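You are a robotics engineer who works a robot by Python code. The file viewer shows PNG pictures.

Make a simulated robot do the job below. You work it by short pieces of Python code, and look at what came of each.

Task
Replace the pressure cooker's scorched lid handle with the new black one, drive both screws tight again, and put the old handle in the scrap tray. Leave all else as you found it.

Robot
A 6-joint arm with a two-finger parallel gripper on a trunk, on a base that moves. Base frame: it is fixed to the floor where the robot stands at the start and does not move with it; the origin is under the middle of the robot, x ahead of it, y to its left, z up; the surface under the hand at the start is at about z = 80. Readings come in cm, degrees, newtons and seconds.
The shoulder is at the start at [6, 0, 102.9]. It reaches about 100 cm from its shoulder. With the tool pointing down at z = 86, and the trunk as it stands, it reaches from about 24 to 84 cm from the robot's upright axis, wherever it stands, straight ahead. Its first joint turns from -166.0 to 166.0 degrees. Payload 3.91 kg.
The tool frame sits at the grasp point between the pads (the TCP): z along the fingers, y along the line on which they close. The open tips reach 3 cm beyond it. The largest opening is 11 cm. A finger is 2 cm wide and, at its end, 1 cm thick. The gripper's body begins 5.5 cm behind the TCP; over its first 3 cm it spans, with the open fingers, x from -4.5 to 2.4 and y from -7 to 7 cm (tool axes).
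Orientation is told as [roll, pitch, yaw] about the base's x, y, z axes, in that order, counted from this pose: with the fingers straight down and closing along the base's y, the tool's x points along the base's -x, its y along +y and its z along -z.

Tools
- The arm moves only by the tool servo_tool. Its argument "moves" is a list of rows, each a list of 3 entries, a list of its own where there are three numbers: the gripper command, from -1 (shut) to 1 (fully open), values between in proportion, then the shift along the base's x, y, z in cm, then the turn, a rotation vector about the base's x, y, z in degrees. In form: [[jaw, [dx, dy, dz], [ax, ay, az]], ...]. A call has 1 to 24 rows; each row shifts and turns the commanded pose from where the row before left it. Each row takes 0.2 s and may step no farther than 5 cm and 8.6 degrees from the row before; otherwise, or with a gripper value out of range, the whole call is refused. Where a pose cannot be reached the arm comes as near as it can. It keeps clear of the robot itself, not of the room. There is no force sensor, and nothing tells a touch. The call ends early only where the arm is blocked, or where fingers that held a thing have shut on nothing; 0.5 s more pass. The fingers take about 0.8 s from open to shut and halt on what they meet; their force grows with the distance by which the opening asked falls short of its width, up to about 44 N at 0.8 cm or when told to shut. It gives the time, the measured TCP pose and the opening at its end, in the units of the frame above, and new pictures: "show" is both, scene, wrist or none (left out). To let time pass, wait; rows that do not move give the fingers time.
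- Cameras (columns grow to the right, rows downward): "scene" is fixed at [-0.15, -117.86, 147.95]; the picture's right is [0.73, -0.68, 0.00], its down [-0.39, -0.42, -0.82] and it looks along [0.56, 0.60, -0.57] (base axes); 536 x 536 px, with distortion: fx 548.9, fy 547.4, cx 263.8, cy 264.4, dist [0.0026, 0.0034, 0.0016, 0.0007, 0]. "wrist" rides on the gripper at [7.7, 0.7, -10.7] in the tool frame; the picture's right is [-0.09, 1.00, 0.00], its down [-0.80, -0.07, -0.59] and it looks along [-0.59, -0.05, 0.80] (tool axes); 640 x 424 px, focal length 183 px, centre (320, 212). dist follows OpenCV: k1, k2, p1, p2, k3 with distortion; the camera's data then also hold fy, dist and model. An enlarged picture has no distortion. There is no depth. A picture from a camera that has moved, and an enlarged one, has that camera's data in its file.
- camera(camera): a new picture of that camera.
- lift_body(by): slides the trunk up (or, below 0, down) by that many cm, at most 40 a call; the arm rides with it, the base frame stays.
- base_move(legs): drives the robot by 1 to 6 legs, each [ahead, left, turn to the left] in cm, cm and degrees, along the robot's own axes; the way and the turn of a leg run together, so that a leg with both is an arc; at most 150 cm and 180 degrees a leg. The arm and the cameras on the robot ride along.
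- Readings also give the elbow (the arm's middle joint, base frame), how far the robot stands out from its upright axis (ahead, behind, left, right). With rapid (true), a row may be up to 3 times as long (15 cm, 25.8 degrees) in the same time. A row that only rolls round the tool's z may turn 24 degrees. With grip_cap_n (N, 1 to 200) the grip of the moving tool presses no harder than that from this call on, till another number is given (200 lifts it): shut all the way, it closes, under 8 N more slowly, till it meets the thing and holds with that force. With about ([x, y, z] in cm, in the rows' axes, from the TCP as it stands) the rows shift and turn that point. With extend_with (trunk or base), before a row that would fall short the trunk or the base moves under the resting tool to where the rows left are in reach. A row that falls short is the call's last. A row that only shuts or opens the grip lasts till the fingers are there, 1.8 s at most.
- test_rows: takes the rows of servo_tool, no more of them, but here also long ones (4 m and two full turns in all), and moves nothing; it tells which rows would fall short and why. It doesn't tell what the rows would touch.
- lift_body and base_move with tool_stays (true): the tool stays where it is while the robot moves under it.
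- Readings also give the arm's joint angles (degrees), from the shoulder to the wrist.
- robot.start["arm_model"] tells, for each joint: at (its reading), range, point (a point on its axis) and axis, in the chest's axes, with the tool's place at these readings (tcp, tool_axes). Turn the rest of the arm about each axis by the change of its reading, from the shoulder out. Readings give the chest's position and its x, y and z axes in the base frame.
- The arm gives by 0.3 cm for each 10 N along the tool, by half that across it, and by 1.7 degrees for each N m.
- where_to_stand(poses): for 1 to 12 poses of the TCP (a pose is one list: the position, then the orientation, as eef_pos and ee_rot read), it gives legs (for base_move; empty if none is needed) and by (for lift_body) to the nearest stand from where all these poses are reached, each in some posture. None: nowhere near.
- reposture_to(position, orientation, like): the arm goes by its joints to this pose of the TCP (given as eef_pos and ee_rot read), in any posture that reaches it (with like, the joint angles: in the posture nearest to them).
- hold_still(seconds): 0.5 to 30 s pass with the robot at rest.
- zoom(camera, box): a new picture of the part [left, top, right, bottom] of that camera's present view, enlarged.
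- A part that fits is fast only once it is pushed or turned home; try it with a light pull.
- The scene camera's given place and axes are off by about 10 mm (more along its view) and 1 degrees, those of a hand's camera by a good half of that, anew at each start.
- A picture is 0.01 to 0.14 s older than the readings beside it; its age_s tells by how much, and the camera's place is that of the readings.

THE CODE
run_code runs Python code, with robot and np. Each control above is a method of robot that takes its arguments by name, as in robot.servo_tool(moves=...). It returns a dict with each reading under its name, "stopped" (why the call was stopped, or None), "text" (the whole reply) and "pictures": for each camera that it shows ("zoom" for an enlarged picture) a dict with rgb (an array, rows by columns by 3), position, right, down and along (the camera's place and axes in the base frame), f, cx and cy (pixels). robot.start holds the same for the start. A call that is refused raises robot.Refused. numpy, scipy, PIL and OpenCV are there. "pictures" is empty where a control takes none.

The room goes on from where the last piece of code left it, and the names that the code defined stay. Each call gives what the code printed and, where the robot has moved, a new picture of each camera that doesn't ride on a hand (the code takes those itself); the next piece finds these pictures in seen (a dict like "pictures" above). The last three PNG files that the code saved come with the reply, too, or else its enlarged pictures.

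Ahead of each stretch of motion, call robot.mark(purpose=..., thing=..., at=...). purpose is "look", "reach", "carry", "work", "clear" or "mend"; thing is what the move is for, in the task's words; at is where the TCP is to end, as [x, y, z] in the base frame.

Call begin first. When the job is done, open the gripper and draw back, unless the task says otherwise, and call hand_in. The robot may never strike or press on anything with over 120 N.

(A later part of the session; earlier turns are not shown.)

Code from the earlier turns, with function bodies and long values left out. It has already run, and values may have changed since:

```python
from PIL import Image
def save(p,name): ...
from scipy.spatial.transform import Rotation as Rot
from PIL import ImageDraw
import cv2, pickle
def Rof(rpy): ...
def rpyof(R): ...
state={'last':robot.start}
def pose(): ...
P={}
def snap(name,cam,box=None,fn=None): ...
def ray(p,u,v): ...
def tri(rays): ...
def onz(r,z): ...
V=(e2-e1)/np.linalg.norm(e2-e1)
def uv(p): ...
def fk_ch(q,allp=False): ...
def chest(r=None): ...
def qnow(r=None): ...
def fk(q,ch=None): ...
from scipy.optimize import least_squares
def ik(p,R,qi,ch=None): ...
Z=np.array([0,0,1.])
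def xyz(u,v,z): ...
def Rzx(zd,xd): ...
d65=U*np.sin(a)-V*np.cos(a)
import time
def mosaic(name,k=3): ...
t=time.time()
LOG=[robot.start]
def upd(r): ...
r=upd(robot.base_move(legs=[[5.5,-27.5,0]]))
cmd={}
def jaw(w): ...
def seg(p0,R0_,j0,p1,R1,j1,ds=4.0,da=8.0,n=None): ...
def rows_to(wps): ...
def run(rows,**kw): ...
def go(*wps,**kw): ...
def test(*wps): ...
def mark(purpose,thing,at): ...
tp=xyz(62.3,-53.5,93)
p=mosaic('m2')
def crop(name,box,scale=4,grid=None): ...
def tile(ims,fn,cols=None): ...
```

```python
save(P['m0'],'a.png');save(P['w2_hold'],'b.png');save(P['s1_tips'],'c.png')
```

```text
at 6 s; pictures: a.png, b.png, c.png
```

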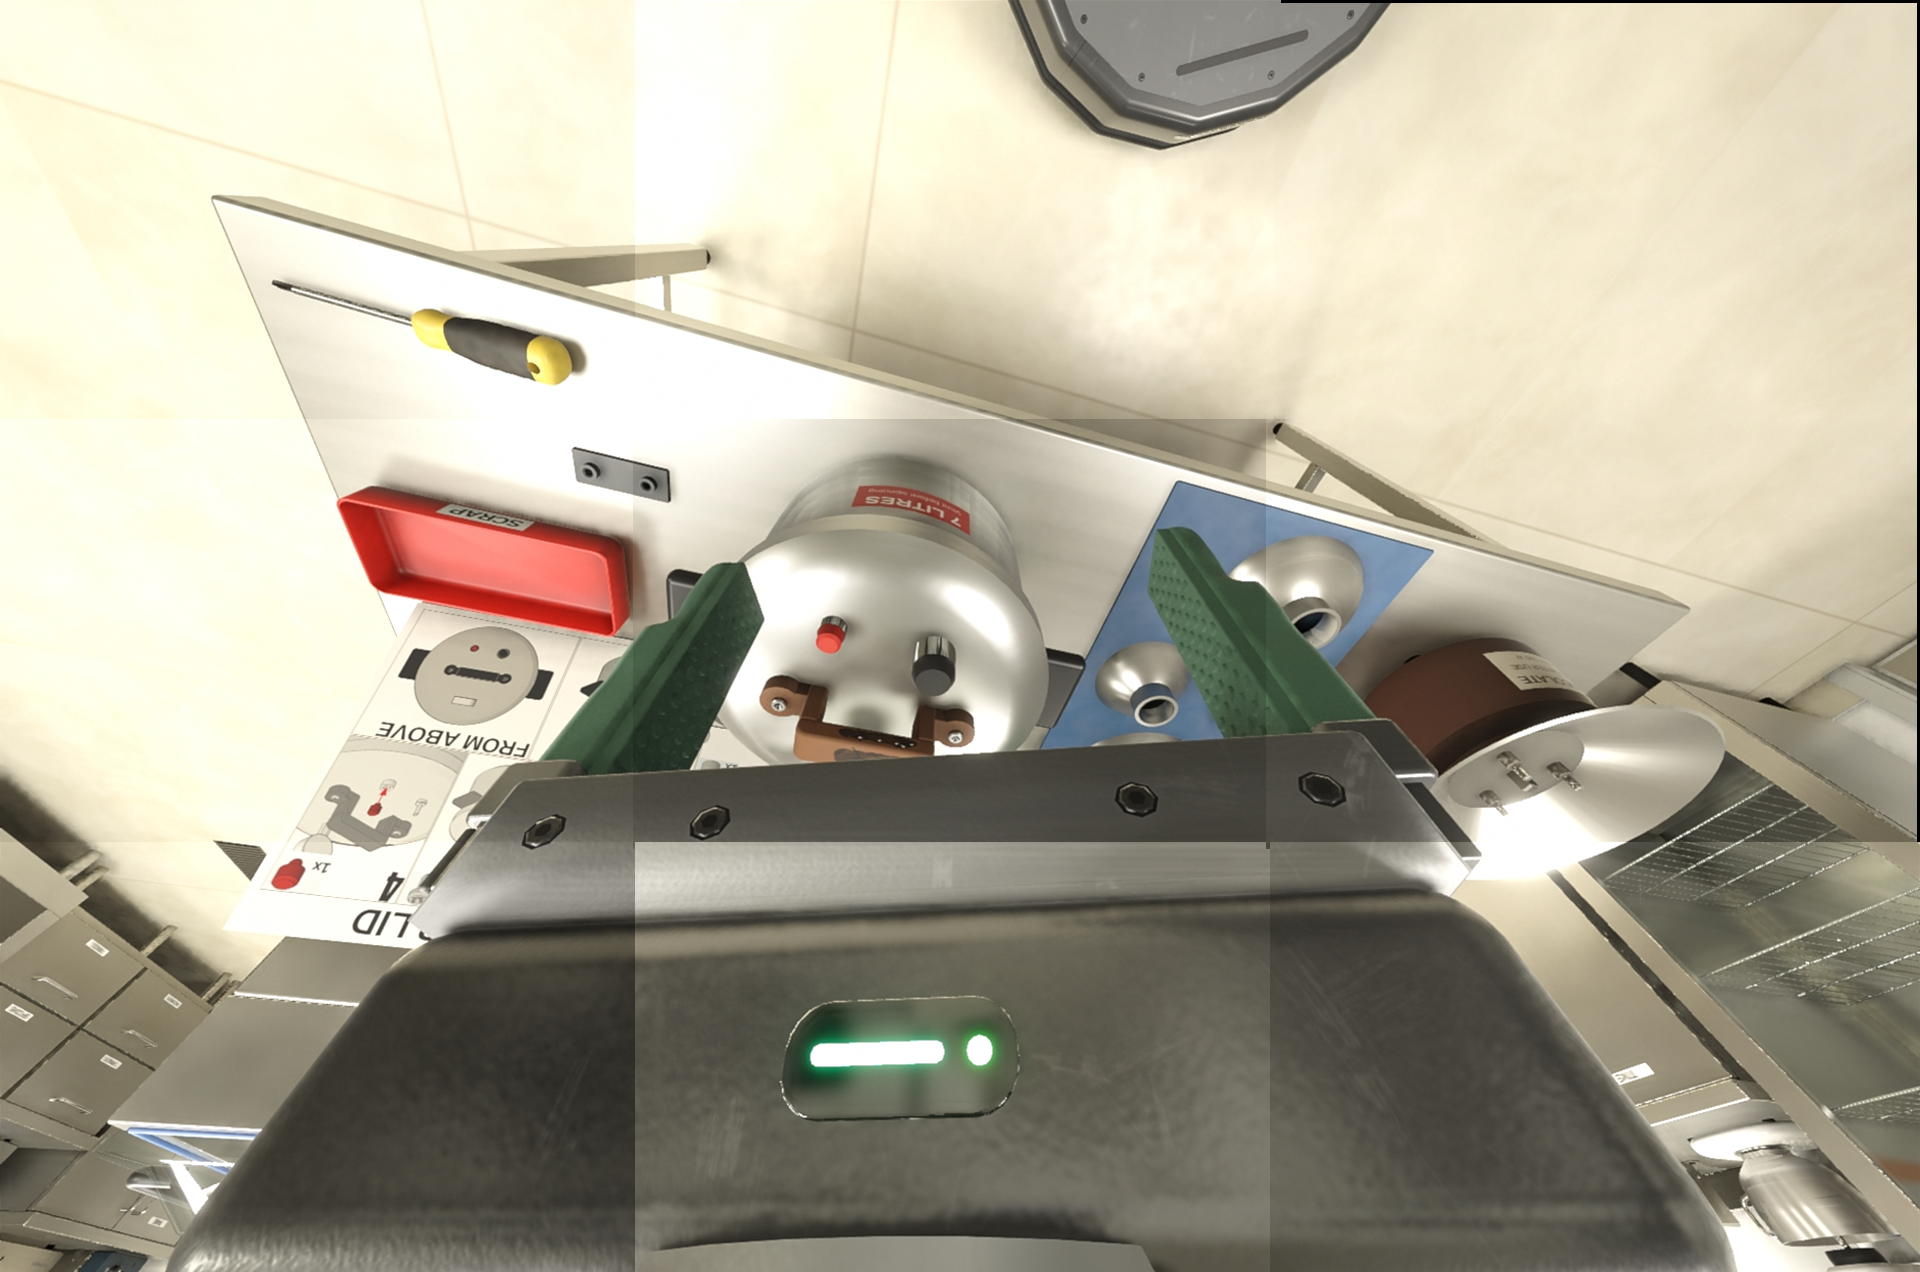

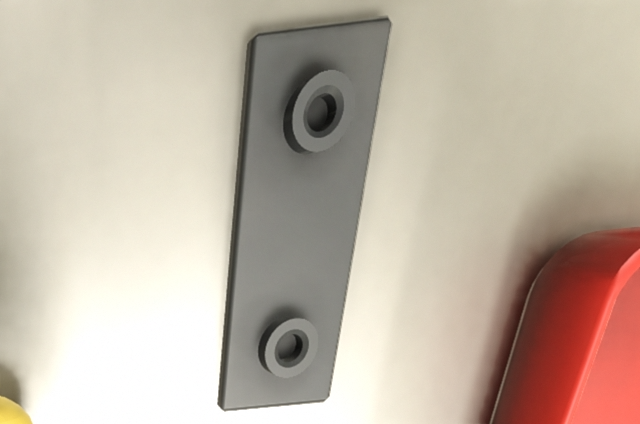

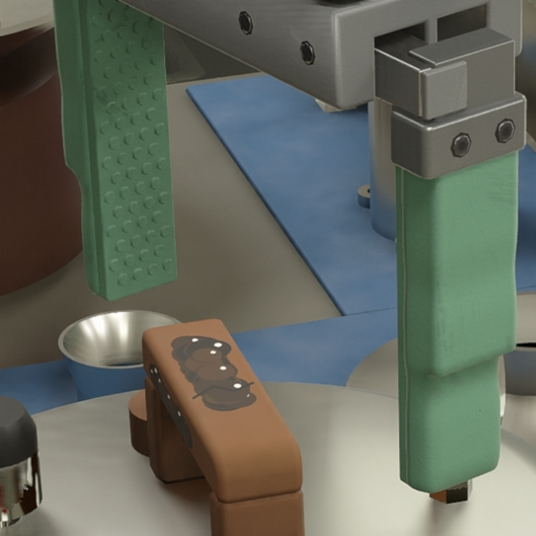

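```python
def camR(p): 
    M=np.c_[p['right'],p['down'],p['along']];u_,s_,vt=np.linalg.svd(M);return u_@vt
# nominal wrist mount
ms=[P[n] for n in('m0','m1','m2')]
Rwc=Rot.from_matrix([p['R'].T@camR(p) for p in ms]).mean().as_matrix(); twc=np.mean([p['R'].T@(p['position']-p['tcp']) for p in ms],0); print(twc,[p['R'].T@(p['position']-p['tcp']) for p in ms])
Rsc=camR(P['s0']);tsc=np.array(P['s0']['position'])
CAL=dict(w=np.zeros(6),s=np.zeros(6),pose={})
def key(p): return tuple(np.round(p['tcp'],2))+tuple(np.round(rpyof(p['R']),1))
def toolpose(p,cal=None):
    cal=cal or CAL;d=cal['pose'].get(p.setdefault('key',None) or p.update(key=key(p)) or p['key'],np.zeros(6))
    return p['tcp']+d[:3],Rot.from_rotvec(np.radians(d[3:])).as_matrix()@p['R']
def wmount(cal=None):
    cal=cal or CAL;return twc+cal['w'][:3],Rot.from_rotvec(np.radians(cal['w'][3:])).as_matrix()@Rwc
def campose(p,cal=None):
    cal=cal or CAL
    if p['cam']=='scene': return tsc+cal['s'][:3],Rot.from_rotvec(np.radians(cal['s'][3:])).as_matrix()@Rsc
    t,R=toolpose(p,cal);tm,Rm=wmount(cal);return t+R@tm,R@Rm
def proj(n,X,cal=None):
    p=P[n] if isinstance(n,str) else n;t,R=campose(p,cal);c=(np.array(X)-t)@R
    return np.stack([p['cx']+p['f']*c[...,0]/c[...,2],p['cy']+p.get('fy',p['f'])*c[...,1]/c[...,2]],-1)
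def cray(n,u,v):
    p=P[n];t,R=campose(p);d=R@np.array([(u-p['cx'])/p['f'],(v-p['cy'])/p.get('fy',p['f']),1]);return t,d/np.linalg.norm(d)
def tray_(n,u,v):
    o,d=cray(n,u,v);t,R=toolpose(P[n]);return R.T@(o-t),R.T@d
OBS=[];TOBS=[]
def ob(pic,**kw):
    for k,v in kw.items(): OBS.append((pic,k,v[0],v[1],v[2] if len(v)>2 else 1.0))
ob('w0_hold',h1=(278,196),h2=(397,224));ob('w1_hold',h1=(248,205),h2=(373.5,243));ob('w2_hold',h1=(291.5,348),h2=(322,111));ob('s_hold',h1=(283.5,289.5),h2=(231.5,162.5))
ob('w0_sd',sdtip=(27,114,2),sdhole=(535,279,2));ob('w1_sd',sdtip=(25,92,2),sdhole=(536,279,2));ob('m2',sdtip=(975,731,2),sdhole=(948.5,406,1.5));ob('s2_tips',sdhole=(280,492,2))
ob('w0_lid',A=(131,239),red=(219,131),wt=(404,197));ob('s0_h',A=(281,345),red=(41,327));ob('m1',red=(1299,465),wt=(1432,514))
ob('m0',mat1=(1177,481),mat2=(1434,550),shred=(474,648.5),shblk=(503,653));ob('m1',mat1=(1536,344),mat2=(1793,437),shred=(691.5,549.5),shblk=(723,555.5));ob('m2',shred=(1668,600),shblk=(1714,542))
# tool-fixed: kind, sx, sy, width
def tob(pic,kind,sx,sy,u,v,w=0,s=1.0): TOBS.append((pic,kind,sx,sy,w,u,v,s))
for a in [('b2',1,-1,543,831),('b1',1,-1,709,822),('b1',1,1,1136,799),('b2',1,1,1321,788)]: tob('m1',*a,s=2)
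for a in [('b2',1,1,199,257),('b1',1,1,214,267),('b1',1,-1,260,293),('b2',1,-1,279,304)]: tob('s0_grip',*a)
for a in [('b1',1,-1,246,21),('b2',1,-1,307,52)]: tob('s1_tips',*a)
for a in [('b2',-1,-1,56,211),('b1',-1,-1,154,189),('b1',-1,1,389,136),('b2',-1,1,483,115)]: tob('s2_tips',*a)
for a in [(1,-1,148,108),(-1,-1,170,188),(1,1,499,81),(-1,1,496,168)]: tob('w2_f','f',*a,w=6.54,s=2)
for a in [(1,-1,743,563),(-1,-1,763,615),(1,1,1156,529),(-1,1,1148,590)]: tob('m1','f',*a,w=11,s=1.5)
for a in [(1,1,108,300),(-1,1,177,279)]: tob('s1_tips','f',*a,w=11,s=2)
for a in [(-1,-1,144,455),(-1,1,430,383)]: tob('s2_tips','f',*a,w=6.54,s=2)
G=np.array([2.0,3.0,5.3,-6.5,0.9,0.0,3.0]);W={}
def tpt(kind,sx,sy,w,G):
    if kind=='b1':return np.array([sx*G[0],sy*G[1],G[3]])
    if kind=='b2':return np.array([sx*G[0],sy*G[2],G[3]])
    return np.array([sx*G[4],sy*(w/2+G[5]),G[6]])
def BA(sp=0.05,sr=0.06,verbose=True):
    global G
    cnt={}
    for o in OBS:cnt[o[1]]=cnt.get(o[1],0)+1
    names=[n for n in cnt if cnt[n]>1];obs=[o for o in OBS if o[1] in names]
    for o in obs+TOBS: toolpose(P[o[0]])
    keys=sorted({P[o[0]]['key'] for o in obs if P[o[0]]['cam']=='wrist'}|{P[o[0]]['key'] for o in TOBS})
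    X0=[tri([cray(o[0],o[2],o[3]) for o in obs if o[1]==n])[0] for n in names]
    x0=np.r_[CAL['w'],CAL['s'],G,np.ravel([CAL['pose'].get(k,np.zeros(6)) for k in keys]),np.ravel(X0)]
    def un(x):
        k=19+6*len(keys);return dict(w=x[:6],s=x[6:12],pose=dict(zip(keys,x[19:k].reshape(-1,6)))),x[12:19],dict(zip(names,x[k:].reshape(-1,3)))
    def f(x):
        cal,g,X=un(x);r=[]
        for o in obs:r+=list((proj(o[0],X[o[1]],cal)-o[2:4])/o[4])
        for o in TOBS:
            t,R=toolpose(P[o[0]],cal);r+=list((proj(o[0],t+R@tpt(*o[1:5],g),cal)-o[5:7])/o[7])
        r+=list(cal['w']/[.4,.4,.4,.5,.5,.5])+list(cal['s']/[1,1,1,1,1,1])+[(g[6]-3)/0.1]
        for k in keys:r+=list(cal['pose'][k]/np.array([sp]*3+[sr]*3))
        return np.array(r)
    s=least_squares(f,x0,loss='soft_l1',f_scale=2);cal,G,X=un(s.x);CAL.update(cal);W.update(X)
    sd=np.sqrt(np.diag(np.linalg.inv(s.jac.T@s.jac)))
    print('rms',np.sqrt(np.mean(s.fun**2)),'w',cal['w'],'+-',sd[:6],'\ns',cal['s'],'+-',sd[6:12],'\nG',G)
    k=19+6*len(keys)
    if verbose:
        for i,n in enumerate(names):print(n,X[n],uv(X[n]),sd[k+3*i:k+3*i+3])
        for kk in keys:print(np.array(kk),cal['pose'][kk])
    for i,o in enumerate(obs+TOBS):
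        e=s.fun[2*i:2*i+2]
        if np.abs(e).max()>2:print('big',o,e)
BA()
```

```text
[  7.76   0.72 -10.8 ] [array([  7.67,   0.8 , -10.82]), array([  7.66,   0.62, -10.74]), array([  7.94,   0.73, -10.85])]
rms 0.6095393057401544 w [ 0.02  0.24  0.31 -0.13  0.02 -0.03] +- [0.04 0.02 0.1  0.06 0.1  0.11] 
s [ 1.12 -0.71 -0.01  0.71  1.14 -0.63] +- [0.14 0.12 0.17 0.08 0.09 0.09] 
G [ 2.35  2.54  4.61 -6.49  0.95  0.13  2.98]
h1 [ 41.43 -75.36  81.09] [ 70.87 -48.72  81.09] [0.05 0.05 0.12]
h2 [ 43.62 -71.04  81.04] [ 70.88 -43.87  81.04] [0.05 0.05 0.13]
sdtip [ 24.1  -89.93  80.42] [ 61.93 -69.52  80.42] [0.1  0.17 0.24]
sdhole [ 33.02 -73.15  82.94] [ 62.36 -50.52  82.94] [0.05 0.05 0.13]
A [ 54.71 -57.91 100.56] [ 74.89 -27.16 100.56] [0.06 0.06 0.12]
red [ 50.17 -52.57 100.89] [ 68.44 -24.43 100.89] [0.06 0.05 0.12]
wt [ 53.25 -46.52 102.46] [ 68.47 -17.64 102.46] [0.07 0.06 0.13]
mat1 [ 53.29 -24.81  80.41] [58.75  1.77 80.41] [0.14 0.16 0.25]
mat2 [65.84  0.1  80.11] [58.78 29.67 80.11] [0.26 0.32 0.32]
shred [ 54.86 -95.73  83.73] [ 92.02 -60.88  83.73] [0.14 0.19 0.19]
shblk [ 55.96 -93.14  83.84] [ 91.83 -58.08  83.84] [0.14 0.18 0.18]
[  31.56  -75.67   92.83    0.      0.   -116.8 ] [-0.02  0.03  0.03 -0.01 -0.02 -0.04]
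[ 39.2  -42.16 117.73   0.1    0.    -7.  ] [-0.05  0.01 -0.   -0.05 -0.09  0.02]
[ 44.81 -69.29 117.81   0.     0.    -6.8 ] [ 0.07 -0.04 -0.02  0.04  0.07  0.  ]
big ('m1', 'red', 1299, 465, 1.0) [-0.26  2.79]
big ('s0_grip', 'b1', 1, 1, 0, 214, 267, 1.0) [ 2.02 -1.19]
big ('w2_f', 'f', -1, 1, 6.54, 496, 168, 2) [-0.14 -2.01]
big ('m1', 'f', -1, -1, 11, 763, 615, 1.5) [0.64 2.47]
at 6 s; pictures: none, as the robot has not moved
```

```python
zt=80.1
for n,(pic,u,v,z) in dict(e1=('m2',760,0,zt),e2=('m2',911,755,zt),e3=('m2',835,340,zt),e3o=('m2',824,340,zt-.2),e4=('m0',215,199,zt),e5=('m0',1688,608,zt),tr1=('m2',1372,265,zt),tr2=('m2',1249,692,zt),butt=('m2',941,351,81.55),collar=('w2_f',346,170,81.2),shaft=('w1_sd',304,190,81.0),butt1=('w1_sd',583,285,81.55),L=('m2',899,385,81.55),R=('m2',986,385,81.55),L2=('m2',911,490,81.4),R2=('m2',990,488,81.4),L3=('m2',932,560,81.2),R3=('m2',985,556,81.2)).items():
    print(n,uv(onz(cray(pic,u,v),z)))
print(uv(tri([cray('w1_sd',304,190),cray('s0_sd2',193,118)])[0]), uv(tri([cray('w1_sd',66,108),cray('s0_sd2',291,470),cray('w0_sd',68,125)])[0]))
snap('w2_sd','wrist',[265,110,365,205]);save(P['s0_sd'],'a.png')
```

```text
e1 [ 58.01 -39.85  80.1 ]
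e2 [ 57.78 -71.6   80.1 ]
e3 [ 58.21 -48.48  80.1 ]
e3o [ 57.75 -48.46  79.9 ]
e4 [ 57.49 -71.36  80.1 ]
e5 [57.66 60.77 80.1 ]
tr1 [ 77.53 -47.86  80.1 ]
tr2 [ 77.69 -68.12  80.1 ]
butt [ 62.2  -48.98  81.55]
collar [ 62.08 -59.77  81.2 ]
shaft [ 62.02 -59.58  81.  ]
butt1 [ 62.05 -48.95  81.55]
L [ 60.54 -49.96  81.55]
R [ 63.73 -50.25  81.55]
L2 [ 60.39 -54.04  81.4 ]
R2 [ 63.66 -54.25  81.4 ]
L3 [ 60.84 -57.48  81.2 ]
R3 [ 63.25 -57.49  81.2 ]
[ 62.02 -59.54  81.1 ] [ 61.96 -68.12  80.49]
at 6 s; pictures: w2_sd.png, a.png
```

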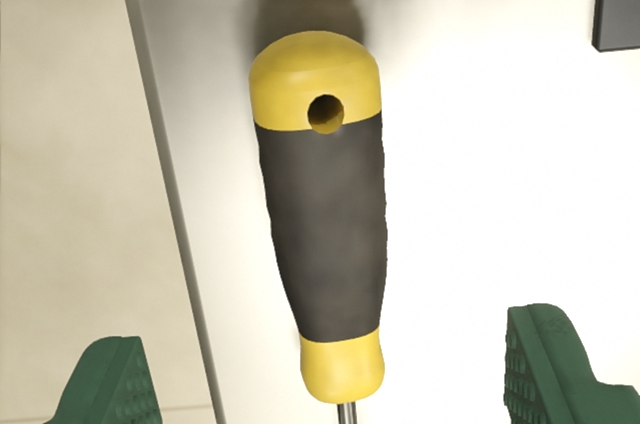

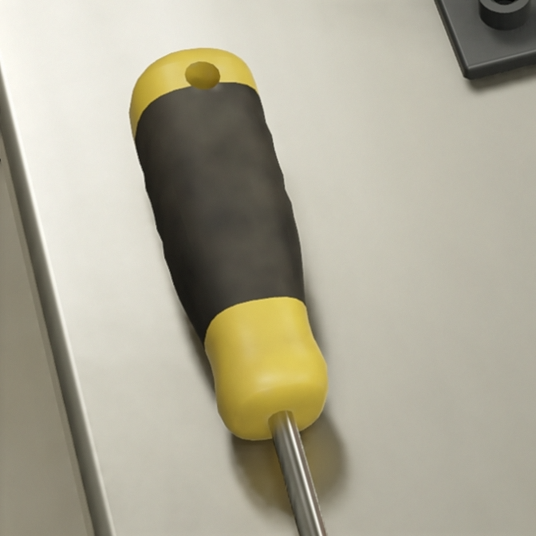

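```python
SD0=dict(p=xyz(62.15,-53.7,83.55),R=Rzx(-Z,V))
mark('reach','screwdriver',SD0['p'])
go(dict(p=SD0['p']+2*Z,j=jaw(5.5)),dict(p=SD0['p'],ds=2),dict(j=-1),grip_cap_n=25)
def camtcp(p):
    R=camR(p)@Rwc.T;return p['position']-R@twc,R
p=snap('w3','wrist',[200,100,440,260]);print(camtcp(p)[0]-cmd['p']);snap('s3','scene',[165,355,295,485])
```

```text
t 8.6 pos [31.61, -75.77, 83.76] uv [ 62.28 -53.5   83.76] rot [-0.1, 0.3, -116.7] w 3.31 q [60.7 51.4 84.5  0.4 44.3 56.1]  
   meas-cmd [0.21 0.13 0.21] [ 0.31 -0.05 -0.01]
[0.11 0.18 0.09]
at 9 s; pictures: scene, w3.png, s3.png
```

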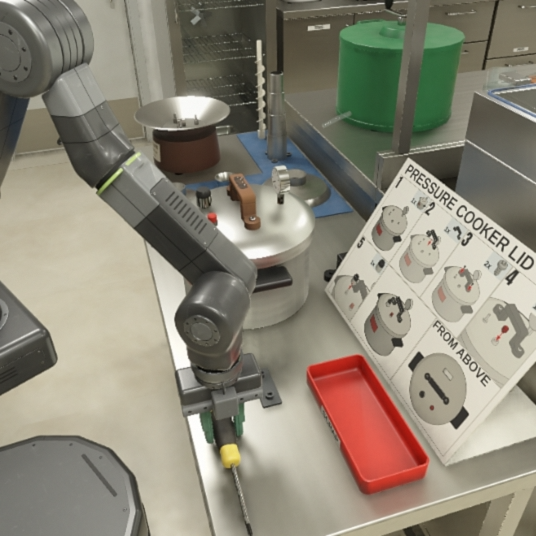

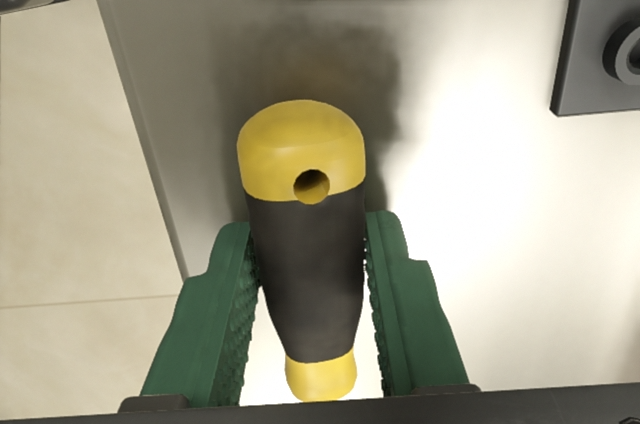

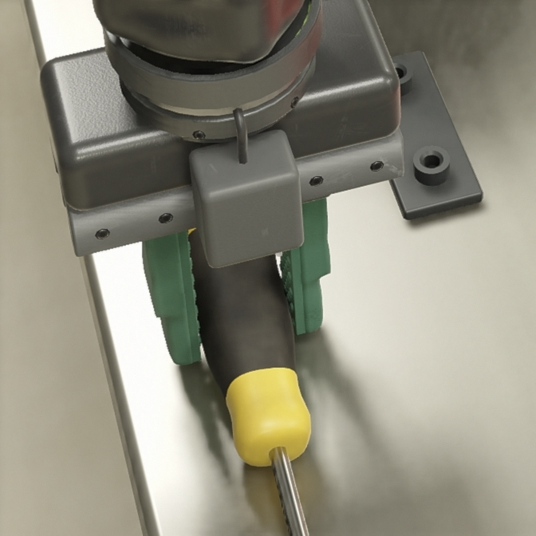

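```python
SD1=dict(p=xyz(60.35,-53.7,83.55),R=Rzx(-Z,-d65))
def rz(a): return Rot.from_rotvec([0,0,a],degrees=True).as_matrix()
mark('carry','screwdriver',SD1['p'])
go(dict(p=SD0['p']+1.3*Z),dict(p=SD1['p']+1.3*Z,R=SD1['R'],da=8.3),dict(p=SD1['p'],ds=0.7))
mark('clear','screwdriver',SD1['p']+5.5*Z)
go(dict(j=jaw(5.2)),dict(p=SD1['p']+5.5*Z,ds=3))
p=snap('w4','wrist',[200,100,440,260]);print(camtcp(p)[0]-cmd['p']);snap('s4','scene',[180,370,330,520])
```

```text
t 11.2 pos [29.81, -74.88, 83.61] uv [ 60.27 -53.51  83.61] rot [0.2, 0.0, -51.6] w 3.26 q [ 61.9  50.3  87.5   0.2  42.2 -10.1]  
   meas-cmd [0.01 0.21 0.06] [ 0.12 -0.16  0.09]
t 12.7 pos [29.94, -75.18, 89.16] uv [ 60.52 -53.72  89.16] rot [0.2, 0.1, -51.6] w 5.21 q [ 61.9  44.6  86.1   0.2  49.2 -10.1]  
   meas-cmd [ 0.14 -0.09  0.11] [ 0.2  -0.09  0.09]
[0.1  0.05 0.07]
at 13 s; pictures: scene, w4.png, s4.png
```

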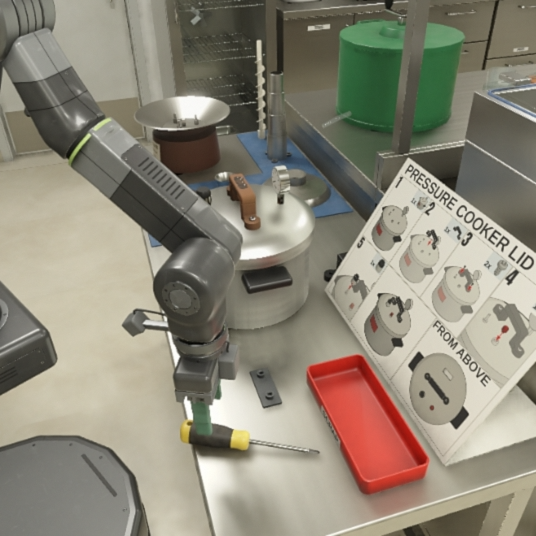

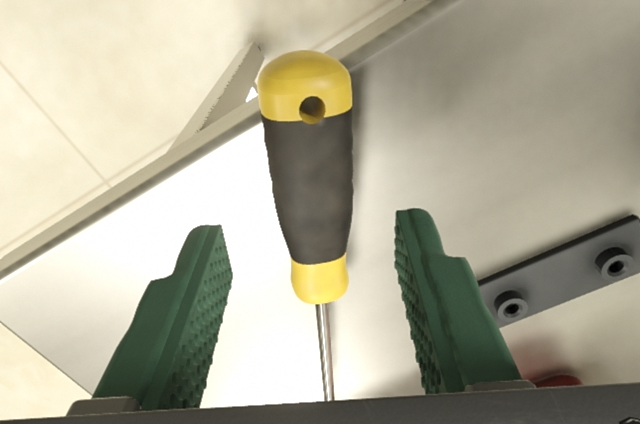

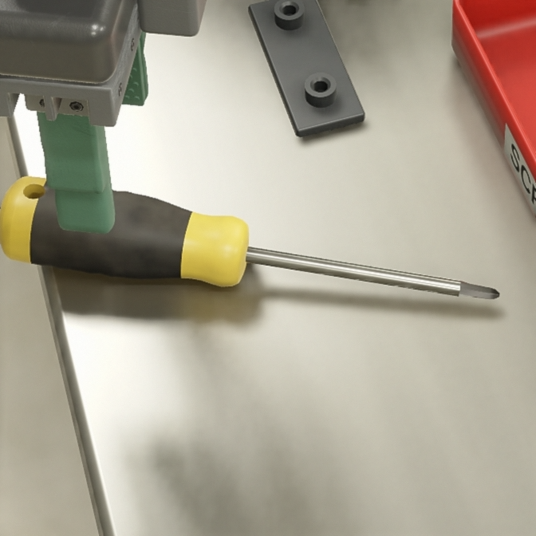

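```python
ob('w4',h1=(511.5,305),h2=(617,265.5));BA(sp=0.1,sr=0.08,verbose=False)
def plane(n,a,b):
    o,d1=cray(n,*a);_,d2=cray(n,*b);nn=np.cross(d1,d2);return o,nn/np.linalg.norm(nn)
def onplane(r,pl):
    o,d=r;return o+d*((pl[0]-o)@pl[1])/(d@pl[1])
pl=plane('w4',(305.5,88),(328,400))
a1=onplane(cray('s4',248,254),pl);a2=onplane(cray('s4',460,289),pl);a3=onplane(cray('s4',499.5,294.5),pl)
dd=(a2-a1)/np.linalg.norm(a2-a1);print(uv(a1),uv(a2),uv(a3),uv(dd),np.degrees(np.arcsin(dd[2])),np.degrees(np.arctan2(uv(dd)[0],-uv(dd)[1])))
butt=a3-20.6*dd;print('butt',uv(butt),proj('w4',butt),proj('s4',butt))
CO=dict(p=butt+3.0*dd,R=Rzx(dd,-Z));print(uv(CO['p']))
PRE=dict(p=CO['p']-1.0*dd+4.5*Z,R=CO['R'])
qg,_=ik(PRE['p'],PRE['R'],np.array([75,77,118,-20,-100,-5.]));print(qg,ik(CO['p'],CO['R'],qg))
BODY=np.array([[x,y,z] for x in(-2.4,2.4) for y in(-6,6) for z in(-5.5,-10.5)]+[[x,y,3] for x in(-1,1) for y in(-3.6,3.6)]+[[9.8,0.7,-11],[7,0.7,-9]])
qs=qnow()
for s in np.linspace(0,1,11):
    q=qs+(qg-qs)*s;p,R=fk(q);X=np.array([uv(p+R@b) for b in BODY]);m=X[X[:,0]>57]
    print(q,uv(p),'lowest over table',m[:,2].min())
print([uv(CO['p']+CO['R']@np.array([2.4,y,-5.5])) for y in(-6,6)])
test(dict(p=PRE['p'],R=PRE['R']))
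```

```text
rms 0.583388086577605 w [ 0.02  0.24  0.33 -0.13  0.01 -0.03] +- [0.05 0.02 0.11 0.07 0.12 0.12] 
s [ 1.19 -0.66 -0.1   0.75  1.12 -0.59] +- [0.17 0.18 0.21 0.1  0.1  0.11] 
G [ 2.36  2.53  4.6  -6.49  0.95  0.13  2.98]
big ('m1', 'red', 1299, 465, 1.0) [-0.06  2.6 ]
big ('m1', 'f', -1, -1, 11, 763, 615, 1.5) [0.63 2.54]
[ 65.39 -56.19  81.02] [ 73.11 -60.07  80.53] [ 74.53 -60.77  80.51] [ 0.89 -0.45 -0.06] -3.254172992465408 63.3573436700751
butt [ 56.14 -51.55  81.67] [302.66  48.61] [  0.85 212.21]
[ 58.82 -52.89  81.5 ]
[ 68.91  70.65 120.46 -15.52 -97.47  -2.98] (array([ 68.38,  77.68, 115.22, -15.05, -99.21,  -3.35]), np.float64(2.546466003189836e-14))
[ 61.9  44.6  86.1   0.2  49.2 -10.1] [ 60.27 -53.73  89.29] lowest over table 86.28174946587941
[62.6  47.21 89.54 -1.37 34.53 -9.39] [ 61.05 -55.46  86.03] lowest over table 82.77575109965474
[63.3  49.81 92.97 -2.94 19.87 -8.68] [ 61.68 -56.81  83.46] lowest over table 80.04219877694202
[64.   52.42 96.41 -4.52  5.2  -7.97] [ 62.16 -57.72  81.59] lowest over table 78.10336448712924
[64.71 55.02 99.85 -6.09 -9.47 -7.25] [ 62.46 -58.14  80.39] lowest over table 76.95062363759479
[ 65.41  57.63 103.28  -7.66 -24.13  -6.54] [ 62.54 -58.08  79.86] lowest over table 76.56672283891625
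[ 66.11  60.23 106.72  -9.23 -38.8   -5.83] [ 62.37 -57.56  79.98] lowest over table 76.92631980770544
[ 66.81  62.84 110.15 -10.8  -53.47  -5.12] [ 61.87 -56.65  80.7 ] lowest over table 77.99453934016397
[ 67.51  65.44 113.59 -12.37 -68.13  -4.41] [ 61.   -55.43  82.  ] lowest over table 79.72395212646667
[ 68.21  68.05 117.03 -13.95 -82.8   -3.7 ] [ 59.7  -53.99  83.81] lowest over table 82.05086944702738
[ 68.91  70.65 120.46 -15.52 -97.47  -2.98] [ 57.93 -52.45  86.06] lowest over table 84.89215989947526
[array([ 51.1 , -55.73,  79.42]), array([ 56.48, -45.01,  79.42])]
would fall short: row 10, 11 (row 10: joint 6 at its end (1 is at the shoulder); short by 0.5 cm and 8.0 degrees; another posture of the arm reaches the last pose; with extend_with the robot looks for a place from which the rows are in reach)
at 13 s; pictures: scene
```

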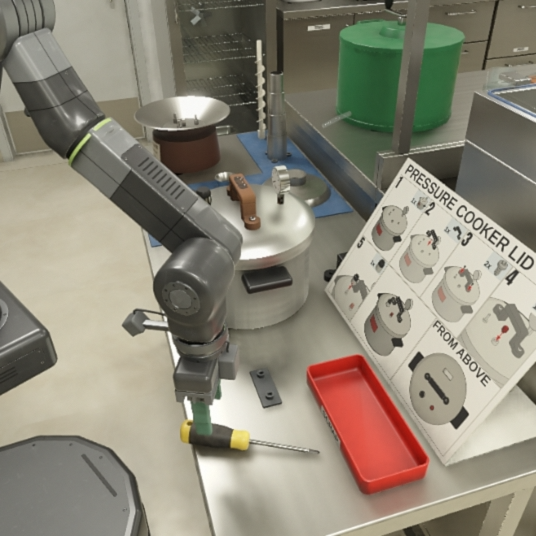

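```python
def wristpath(pg,Rg,qguess,via=None,j=None,da=8.3,ds=4.5,n=None,q4mid=None):
    qs,_=ik(cmd['p'],cmd['R'],qnow());qg,e=ik(pg,Rg,np.array(qguess,float));assert e<1e-3
    p0=cmd['p'];c=(p0+pg)/2 if via is None else np.array(via)
    S=np.linspace(0,1,121);out=[];q=qs.copy()
    for s in S:
        p=(1-s)**2*p0+2*s*(1-s)*c+s*s*pg;w=qs[3:]+(qg[3:]-qs[3:])*s
        a=least_squares(lambda x:fk(np.r_[x,w])[0]-p,q[:3]).x;q=np.r_[a,w];out.append((p,fk(q)[1],q))
    L=np.r_[0,np.cumsum([max(np.linalg.norm(b[0]-a[0])/ds,np.degrees(Rot.from_matrix(b[1]@a[1].T).magnitude())/da) for a,b in zip(out,out[1:])])]
    n=n or int(np.ceil(L[-1]));wps=[]
    for l in np.linspace(0,L[-1],n+1)[1:]:
        q=np.array([np.interp(l,L,[o[2][i] for o in out]) for i in range(6)]);p,R=fk(q);wps.append(dict(p=p,R=R,n=1,q=q))
        if j is not None:wps[-1]['j']=j
    return wps
PRE=dict(p=CO['p']-0.5*dd+3.0*Z,R=CO['R'])
wp=wristpath(PRE['p'],PRE['R'],[75,77,118,-20,-100,-5.])
for w in wp:print(w['q'],uv(w['p']))
test(*wp,dict(p=CO['p']))
```

```text
[61.48 42.91 92.02 -1.26 37.13 -9.31] [ 60.19 -53.62  88.68]
[61.39 41.64 97.75 -2.55 24.72 -8.74] [ 60.02 -53.53  88.3 ]
[ 61.54  41.25 103.17  -3.9   11.71  -8.13] [ 59.85 -53.44  87.9 ]
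[ 61.98  41.92 108.14  -5.31  -1.92  -7.5 ] [ 59.67 -53.34  87.48]
[ 62.73  43.77 112.5   -6.78 -16.12  -6.84] [ 59.47 -53.24  87.05]
[ 63.76  46.85 116.07  -8.29 -30.72  -6.17] [ 59.28 -53.14  86.6 ]
[ 64.97  51.06 118.68  -9.82 -45.41  -5.49] [ 59.08 -53.04  86.15]
[ 66.19  56.14 120.25 -11.31 -59.81  -4.82] [ 58.89 -52.94  85.7 ]
[ 67.28  61.73 120.72 -12.73 -73.53  -4.18] [ 58.7  -52.84  85.28]
[ 68.11  67.46 120.14 -14.05 -86.29  -3.59] [ 58.53 -52.75  84.89]
[ 68.64  73.01 118.55 -15.26 -97.91  -3.05] [ 58.37 -52.67  84.53]
every row is in reach
at 13 s; pictures: scene
```

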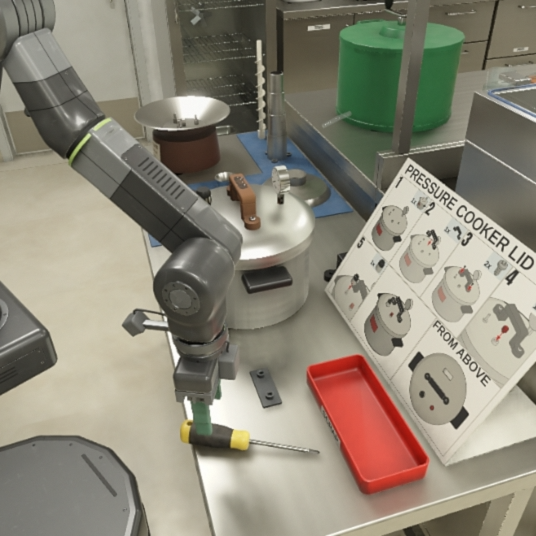

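```python
mark('reach','screwdriver',CO['p'])
go(*wp)
p=snap('w5','wrist',[200,100,440,260]);print(camtcp(p)[0]-cmd['p']);snap('s5','scene',[100,340,260,500])
```

```text
t 15.5 pos [28.45, -72.99, 84.79] uv [ 58.21 -52.43  84.79] rot [-1.4, -86.7, -52.1] w 5.21 q [ 68.7  72.7 119.3 -15.2 -98.5  -3.3]  
   meas-cmd [-0.04  0.29  0.26] [-0.01  0.09 -0.16]
[-0.05  0.13  0.22]
at 16 s; pictures: scene, w5.png, s5.png
```

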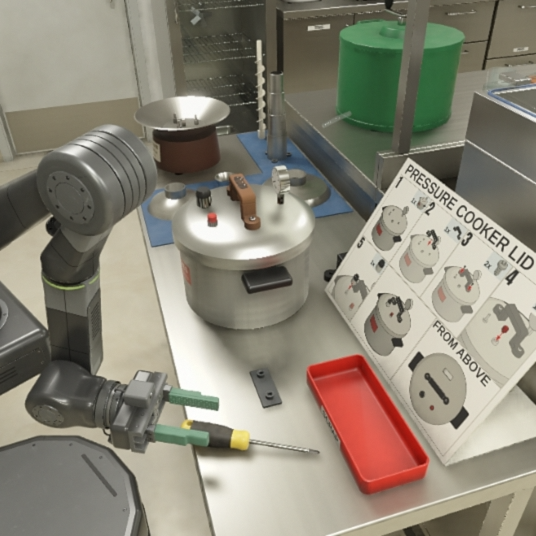

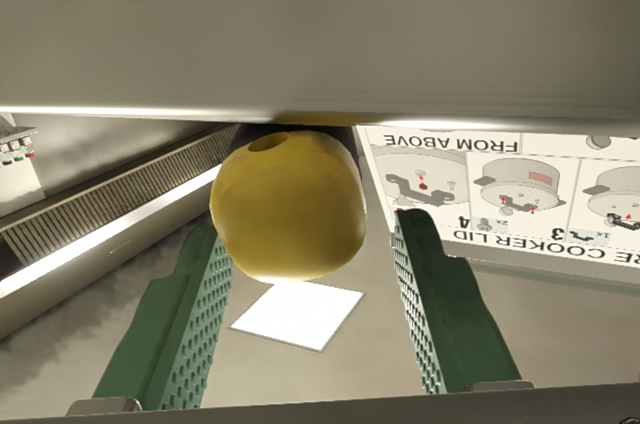

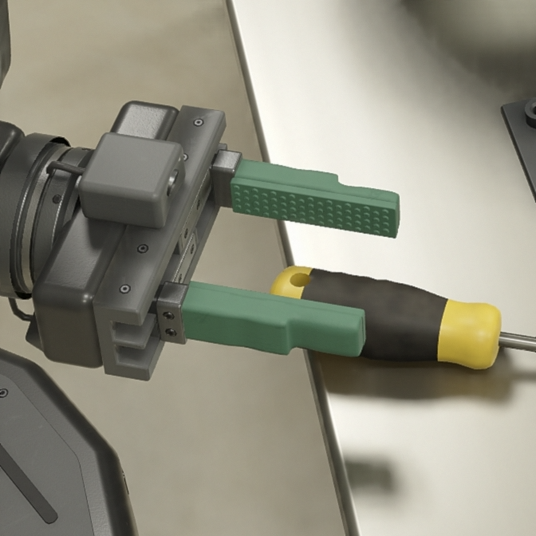

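```python
for a in [('b2',-1,-1,125,289),('b1',-1,-1,142.5,248.5),('b2',-1,1,198.5,121.5)]: tob('s5',*a)
tob('s5','f',1,1,396,237,w=5.21,s=2)
BA(sp=0.1,sr=0.08,verbose=False)
pl=plane('w4',(305.5,88),(328,400))
a1=onplane(cray('s4',248,254),pl);a2=onplane(cray('s4',460,289),pl);a3=onplane(cray('s4',499.5,294.5),pl);print(uv(a1),uv(a2),uv(a3))
c1=tri([cray('w5',288.5,205),cray('w4',305.5,88)]);print(uv(c1[0]),c1[1])
ht=tri([cray('w4',312.5,110),cray('s5',301,279)]);print(uv(ht[0]),ht[1])
def overlay(n,polys,fn,col=(255,0,0)):
    im=Image.fromarray(np.asarray(P[n]['rgb']).astype(np.uint8));d=ImageDraw.Draw(im)
    for pl_ in polys:
        q=proj(n,np.atleast_2d(pl_))
        if len(q)==1: x,y=q[0];d.line([x-5,y,x+5,y],fill=col);d.line([x,y-5,x,y+5],fill=col)
        else:d.line([tuple(a) for a in q],fill=col)
    if fn: im.save(fn)
    return im
def circ(c,ax,r):
    ax=np.array(ax,float);e=np.cross(ax,[0.3,0.5,0.81]);e/=np.linalg.norm(e);f=np.cross(ax,e);t=np.linspace(0,2*np.pi,49)[:,None];return c+r*(np.cos(t)*e+np.sin(t)*f)
ps=[circ(butt+1.1*dd,dd,1.6),circ(butt+9.9*dd,dd,1.3),np.array([butt,butt+20.6*dd])]
overlay('w5',ps,'a.png');overlay('s5',ps,'b.png');overlay('w4',ps,'c.png')
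print(toolpose(P['w5'])[0]-cmd['p'],toolpose(P['w4'])[0]-(SD1['p']+5.5*Z))
```

```text
rms 0.5764012884025006 w [-0.01  0.24  0.33 -0.14  0.04 -0.03] +- [0.04 0.02 0.09 0.07 0.12 0.12] 
s [ 1.27 -0.54 -0.14  0.76  1.15 -0.61] +- [0.17 0.17 0.2  0.1  0.1  0.1 ] 
G [ 2.34  2.53  4.6  -6.48  0.94  0.12  2.96]
big ('m1', 'red', 1299, 465, 1.0) [-0.04  2.69]
big ('m1', 'f', -1, -1, 11, 763, 615, 1.5) [0.54 2.52]
[ 65.37 -56.13  81.09] [ 73.07 -59.99  80.59] [ 74.49 -60.7   80.56]
[ 57.28 -52.12  81.56] [0.05, 0.05]
[ 57.65 -52.02  83.21] [0.04, 0.04]
[-0.07  0.2   0.18] [ 0.15 -0.12  0.13]
at 16 s; pictures: a.png, b.png, c.png
```

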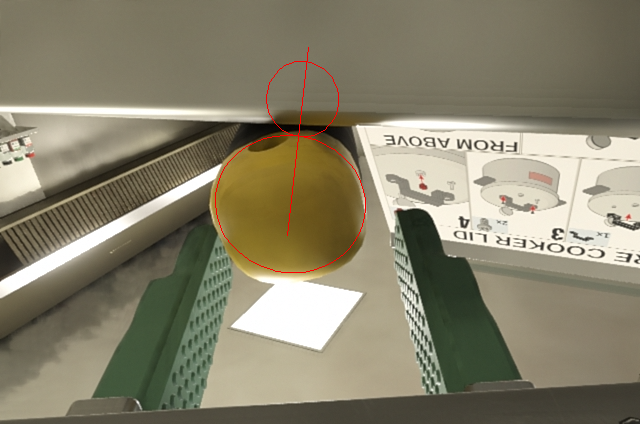

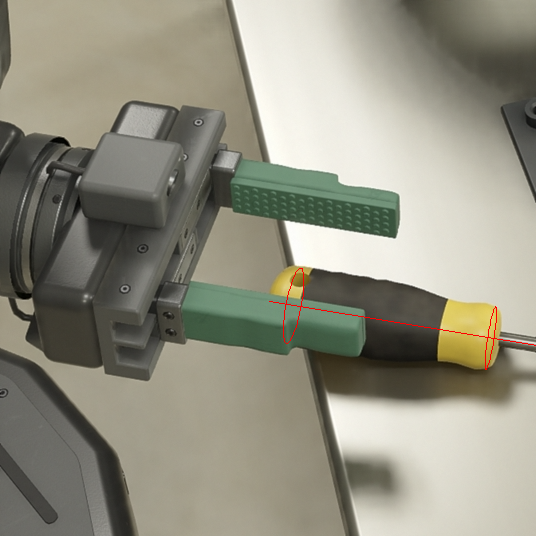

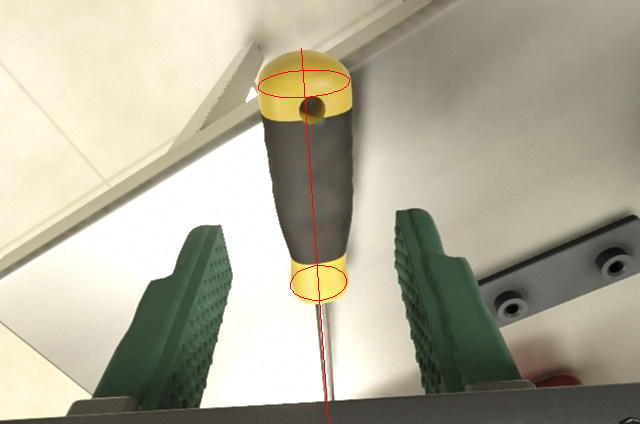

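```python
CO['cmd']=CO['p']-np.array([-0.05,0.14,0.12])
go(dict(p=CO['cmd'],ds=1.6),dict(j=-1),grip_cap_n=200)
p=snap('w6','wrist',[200,100,440,260]);print(camtcp(p)[0]-cmd['p']);snap('s6','scene',[130,345,325,535])
```

```text
t 17.6 pos [28.77, -73.7, 81.52] uv [ 58.81 -52.92  81.52] rot [-1.5, -86.6, -52.2] w 3.28 q [ 68.5  77.6 115.5 -14.9 -99.5  -3.5]  
   meas-cmd [-0.07  0.12  0.14] [ 0.06  0.16 -0.36]
[0.03 0.2  0.29]
at 18 s; pictures: scene, w6.png, s6.png
```

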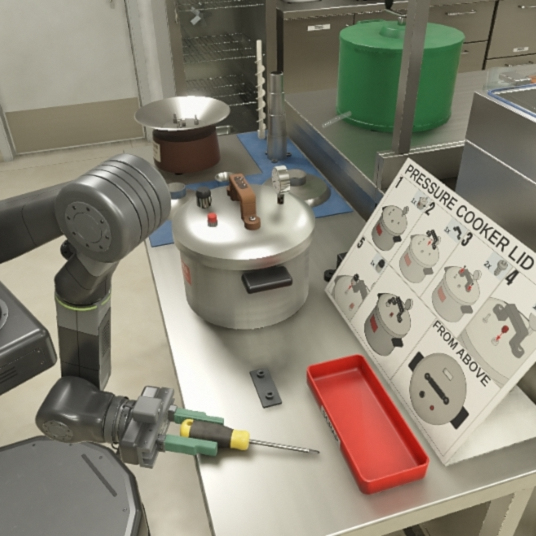

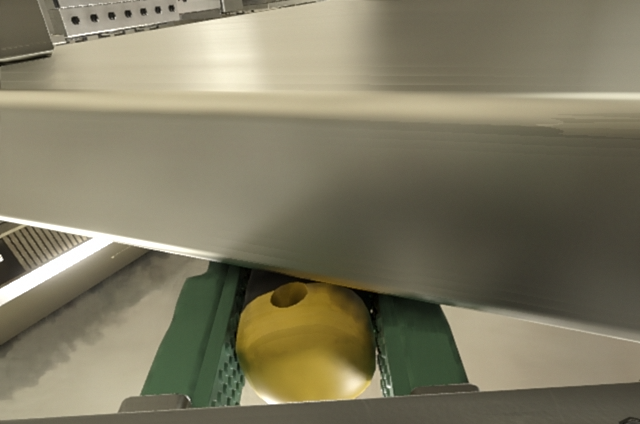

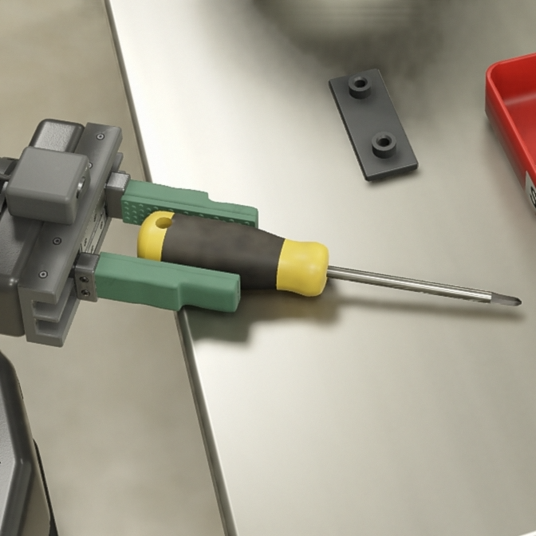

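```python
TIP=np.array([0,0,17.6])
def Ryaw(y): return Rof([0,0,y])
def clearance(X):
    u,v,z=uv(X);r=np.hypot(u-74.9,v+21.0)
    c=[np.hypot(max(r-13,0),max(z-98,0)),np.hypot(max(r-8,0),max(z-101,0)),np.linalg.norm([max(abs(u-74.9)-4.5,0),max(abs(v+21)-17,0),max(z-95,0)]),np.linalg.norm([max(abs(u-74.9)-1.3,0),max(abs(v+21)-4.5,0),max(z-105,0)])]
    if u>57:c.append(z-80.1)
    return min(c)
A=W['A'].copy()
sv=dict(cmd)
lift=dict(p=cmd['p']+3.5*Z)
cmd['p']=lift['p']
pg=A+(17.6+4.5)*Z
wp=wristpath(pg,Ryaw(-165),[28,25,60,0,95,137],via=xyz(61,-46,124))
cmd.update(sv)
for w in wp:
    t=w['p']+w['R']@TIP;print(w['q'],uv(w['p']),uv(t),round(clearance(t),1),uv(w['p']+w['R']@np.array([9.8,.7,-11])))
print(len(wp));test(lift,*wp)
```

```text
[ 67.08  61.86 122.22 -14.08 -85.78   5.05] [ 59.19 -52.19  89.06] [ 74.85 -59.84  86.56] 6.5 [ 48.94 -45.25  81.06]
[ 65.39  51.44 124.82 -13.2  -74.35  13.25] [ 59.55 -51.25  93.26] [ 75.09 -58.67  89.6 ] 9.5 [ 49.28 -43.25  86.33]
[ 63.24  41.16 125.85 -12.28 -62.22  21.95] [ 60.02 -50.17  97.4 ] [ 75.41 -57.39  92.83] 12.7 [ 49.93 -41.15  91.55]
[ 60.63  31.37 125.43 -11.3  -49.37  31.17] [ 60.62 -48.91 101.46] [ 75.84 -55.94  96.08] 16.0 [ 50.87 -38.89  96.77]
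[ 57.83  23.14 123.76 -10.34 -36.83  40.16] [ 61.3  -47.59 105.07] [ 76.33 -54.4   98.94] 16.9 [ 51.98 -36.69 101.68]
[ 55.03  16.7  121.19  -9.43 -24.97  48.67] [ 62.04 -46.25 108.18] [ 76.84 -52.79 101.26] 16.1 [ 53.18 -34.62 106.22]
[ 52.29  11.9  117.93  -8.58 -13.73  56.73] [ 62.82 -44.9  110.85] [ 77.33 -51.11 103.07] 15.4 [ 54.48 -32.74 110.47]
[ 49.67   8.56 114.15  -7.76  -3.01  64.42] [ 63.63 -43.54 113.14] [ 77.77 -49.35 104.42] 14.7 [ 55.88 -31.07 114.46]
[ 47.17   6.48 109.93  -6.97   7.27  71.8 ] [ 64.48 -42.17 115.12] [ 78.13 -47.5  105.37] 14.1 [ 57.41 -29.6  118.2 ]
[ 44.8    5.51 105.35  -6.21  17.21  78.93] [ 65.36 -40.78 116.81] [ 78.38 -45.58 105.98] 13.3 [ 59.12 -28.33 121.66]
[ 42.57   5.49 100.47  -5.48  26.86  85.85] [ 66.28 -39.37 118.25] [ 78.51 -43.59 106.32] 12.6 [ 61.02 -27.24 124.8 ]
[40.46  6.32 95.31 -4.76 36.26 92.59] [ 67.23 -37.94 119.46] [ 78.5  -41.55 106.44] 11.5 [ 63.15 -26.32 127.57]
[38.48  7.89 89.92 -4.06 45.47 99.2 ] [ 68.21 -36.48 120.46] [ 78.35 -39.46 106.39] 10.2 [ 65.5  -25.51 129.94]
[ 36.59  10.1   84.32  -3.37  54.5  105.68] [ 69.22 -35.   121.27] [ 78.04 -37.36 106.23] 9.0 [ 68.05 -24.8  131.86]
[ 34.8   12.87  78.53  -2.69  63.4  112.06] [ 70.27 -33.5  121.9 ] [ 77.59 -35.26 105.99] 8.1 [ 70.79 -24.13 133.28]
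[ 33.09  16.16  72.55  -2.02  72.18 118.36] [ 71.35 -31.96 122.35] [ 77.02 -33.17 105.74] 6.4 [ 73.67 -23.46 134.18]
[ 31.43  19.9   66.36  -1.35  80.87 124.59] [ 72.47 -30.4  122.64] [ 76.35 -31.11 105.49] 5.0 [ 76.64 -22.77 134.55]
[ 29.81  24.06  59.96  -0.7   89.5  130.78] [ 73.63 -28.8  122.77] [ 75.6  -29.1  105.28] 3.6 [ 79.63 -22.01 134.4 ]
[ 28.21  28.62  53.3   -0.04  98.1  136.95] [ 74.83 -27.15 122.73] [ 74.83 -27.15 105.13] 1.7 [ 82.61 -21.16 133.73]
19
every row is in reach
at 18 s; pictures: scene
```

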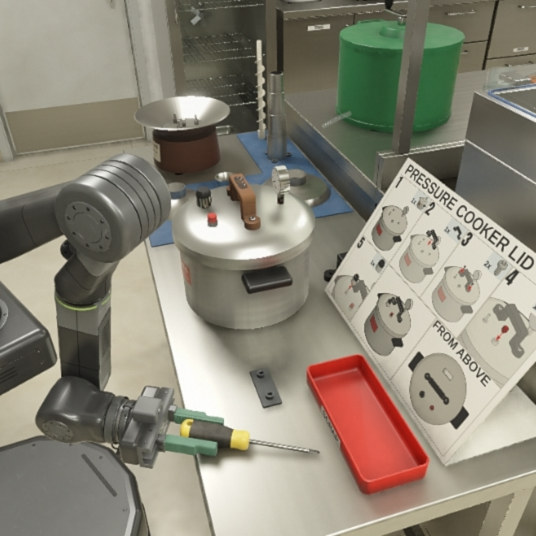

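```python
def look(name,cam,X,half=None,fn=None):
    if cam=='scene':
        c=proj(P['s0'],X);h=half or 45;c=np.clip(c,h,536-h);box=[c[0]-h,c[1]-h,c[0]+h,c[1]+h]
    else:
        p=dict(cam='wrist',f=183.,cx=320.,cy=212.);p['tcp'],p['R']=pose();c=proj(p,X);h=half or 35;g=h*640/424
        c=np.clip(c,[g,h],[640-g,424-h]);box=[c[0]-g,c[1]-h,c[0]+g,c[1]+h]
    p=snap(name,cam,box,fn);p['cmd']=(cmd['p'].copy(),cmd['R'].copy());return p
def tipw(): p,R=pose();return p+R@TIP
look('s6_tip','scene',tipw(),22)
mark('carry','screwdriver',A+17.6*Z)
go(lift,*wp[:14])
look('w7','wrist',xyz(74.9,-27,102),70);look('s7','scene',tipw()+8*Z,90)
```

```text
t 21.7 pos [46.12, -62.22, 121.41] uv [ 69.15 -34.87 121.41] rot [30.9, 4.6, -139.4] w 3.28 q [ 36.6   9.7  84.5  -3.3  54.7 105.5]  
   meas-cmd [0.   0.15 0.14] [-0.12  0.15  0.2 ]
at 22 s; pictures: scene, s6_tip.png, w7.png, s7.png
```

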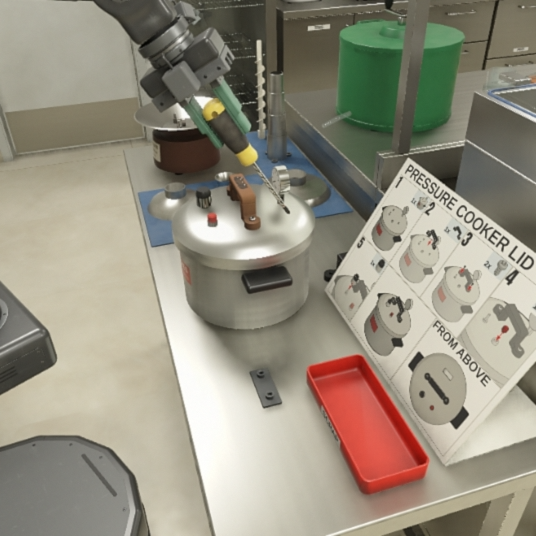

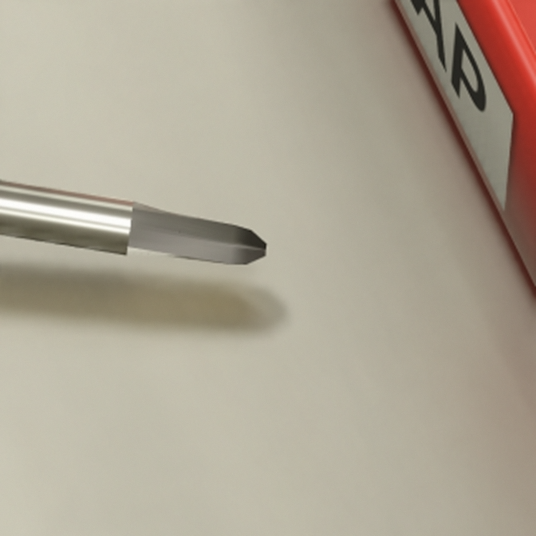

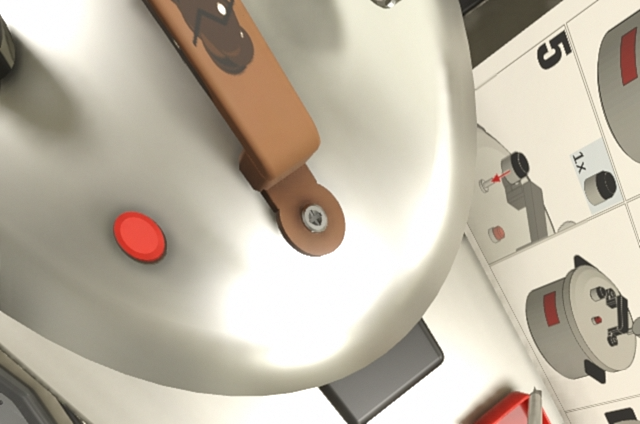

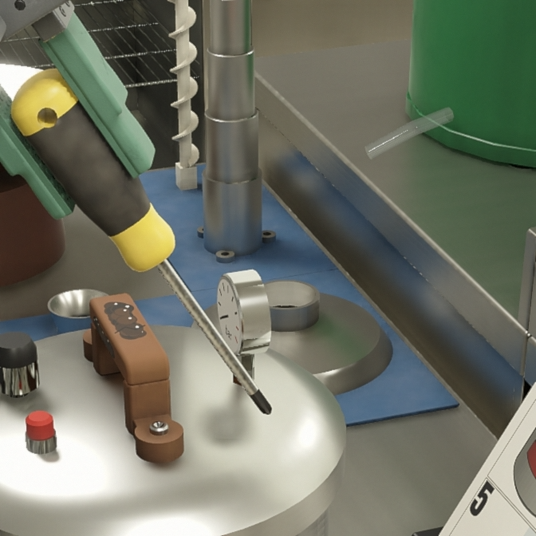

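```python
look('w7A','wrist',A,12);look('w7T','wrist',tipw(),16);look('s7T','scene',tipw(),22);look('s7A','scene',A,22)
p=mosaic('m7');save(p,'m7.png');tile(['w7A','w7T'],'a.png');tile(['s7A','s7T'],'b.png')
```

```text
at 22 s; pictures: m7.png, a.png, b.png
```

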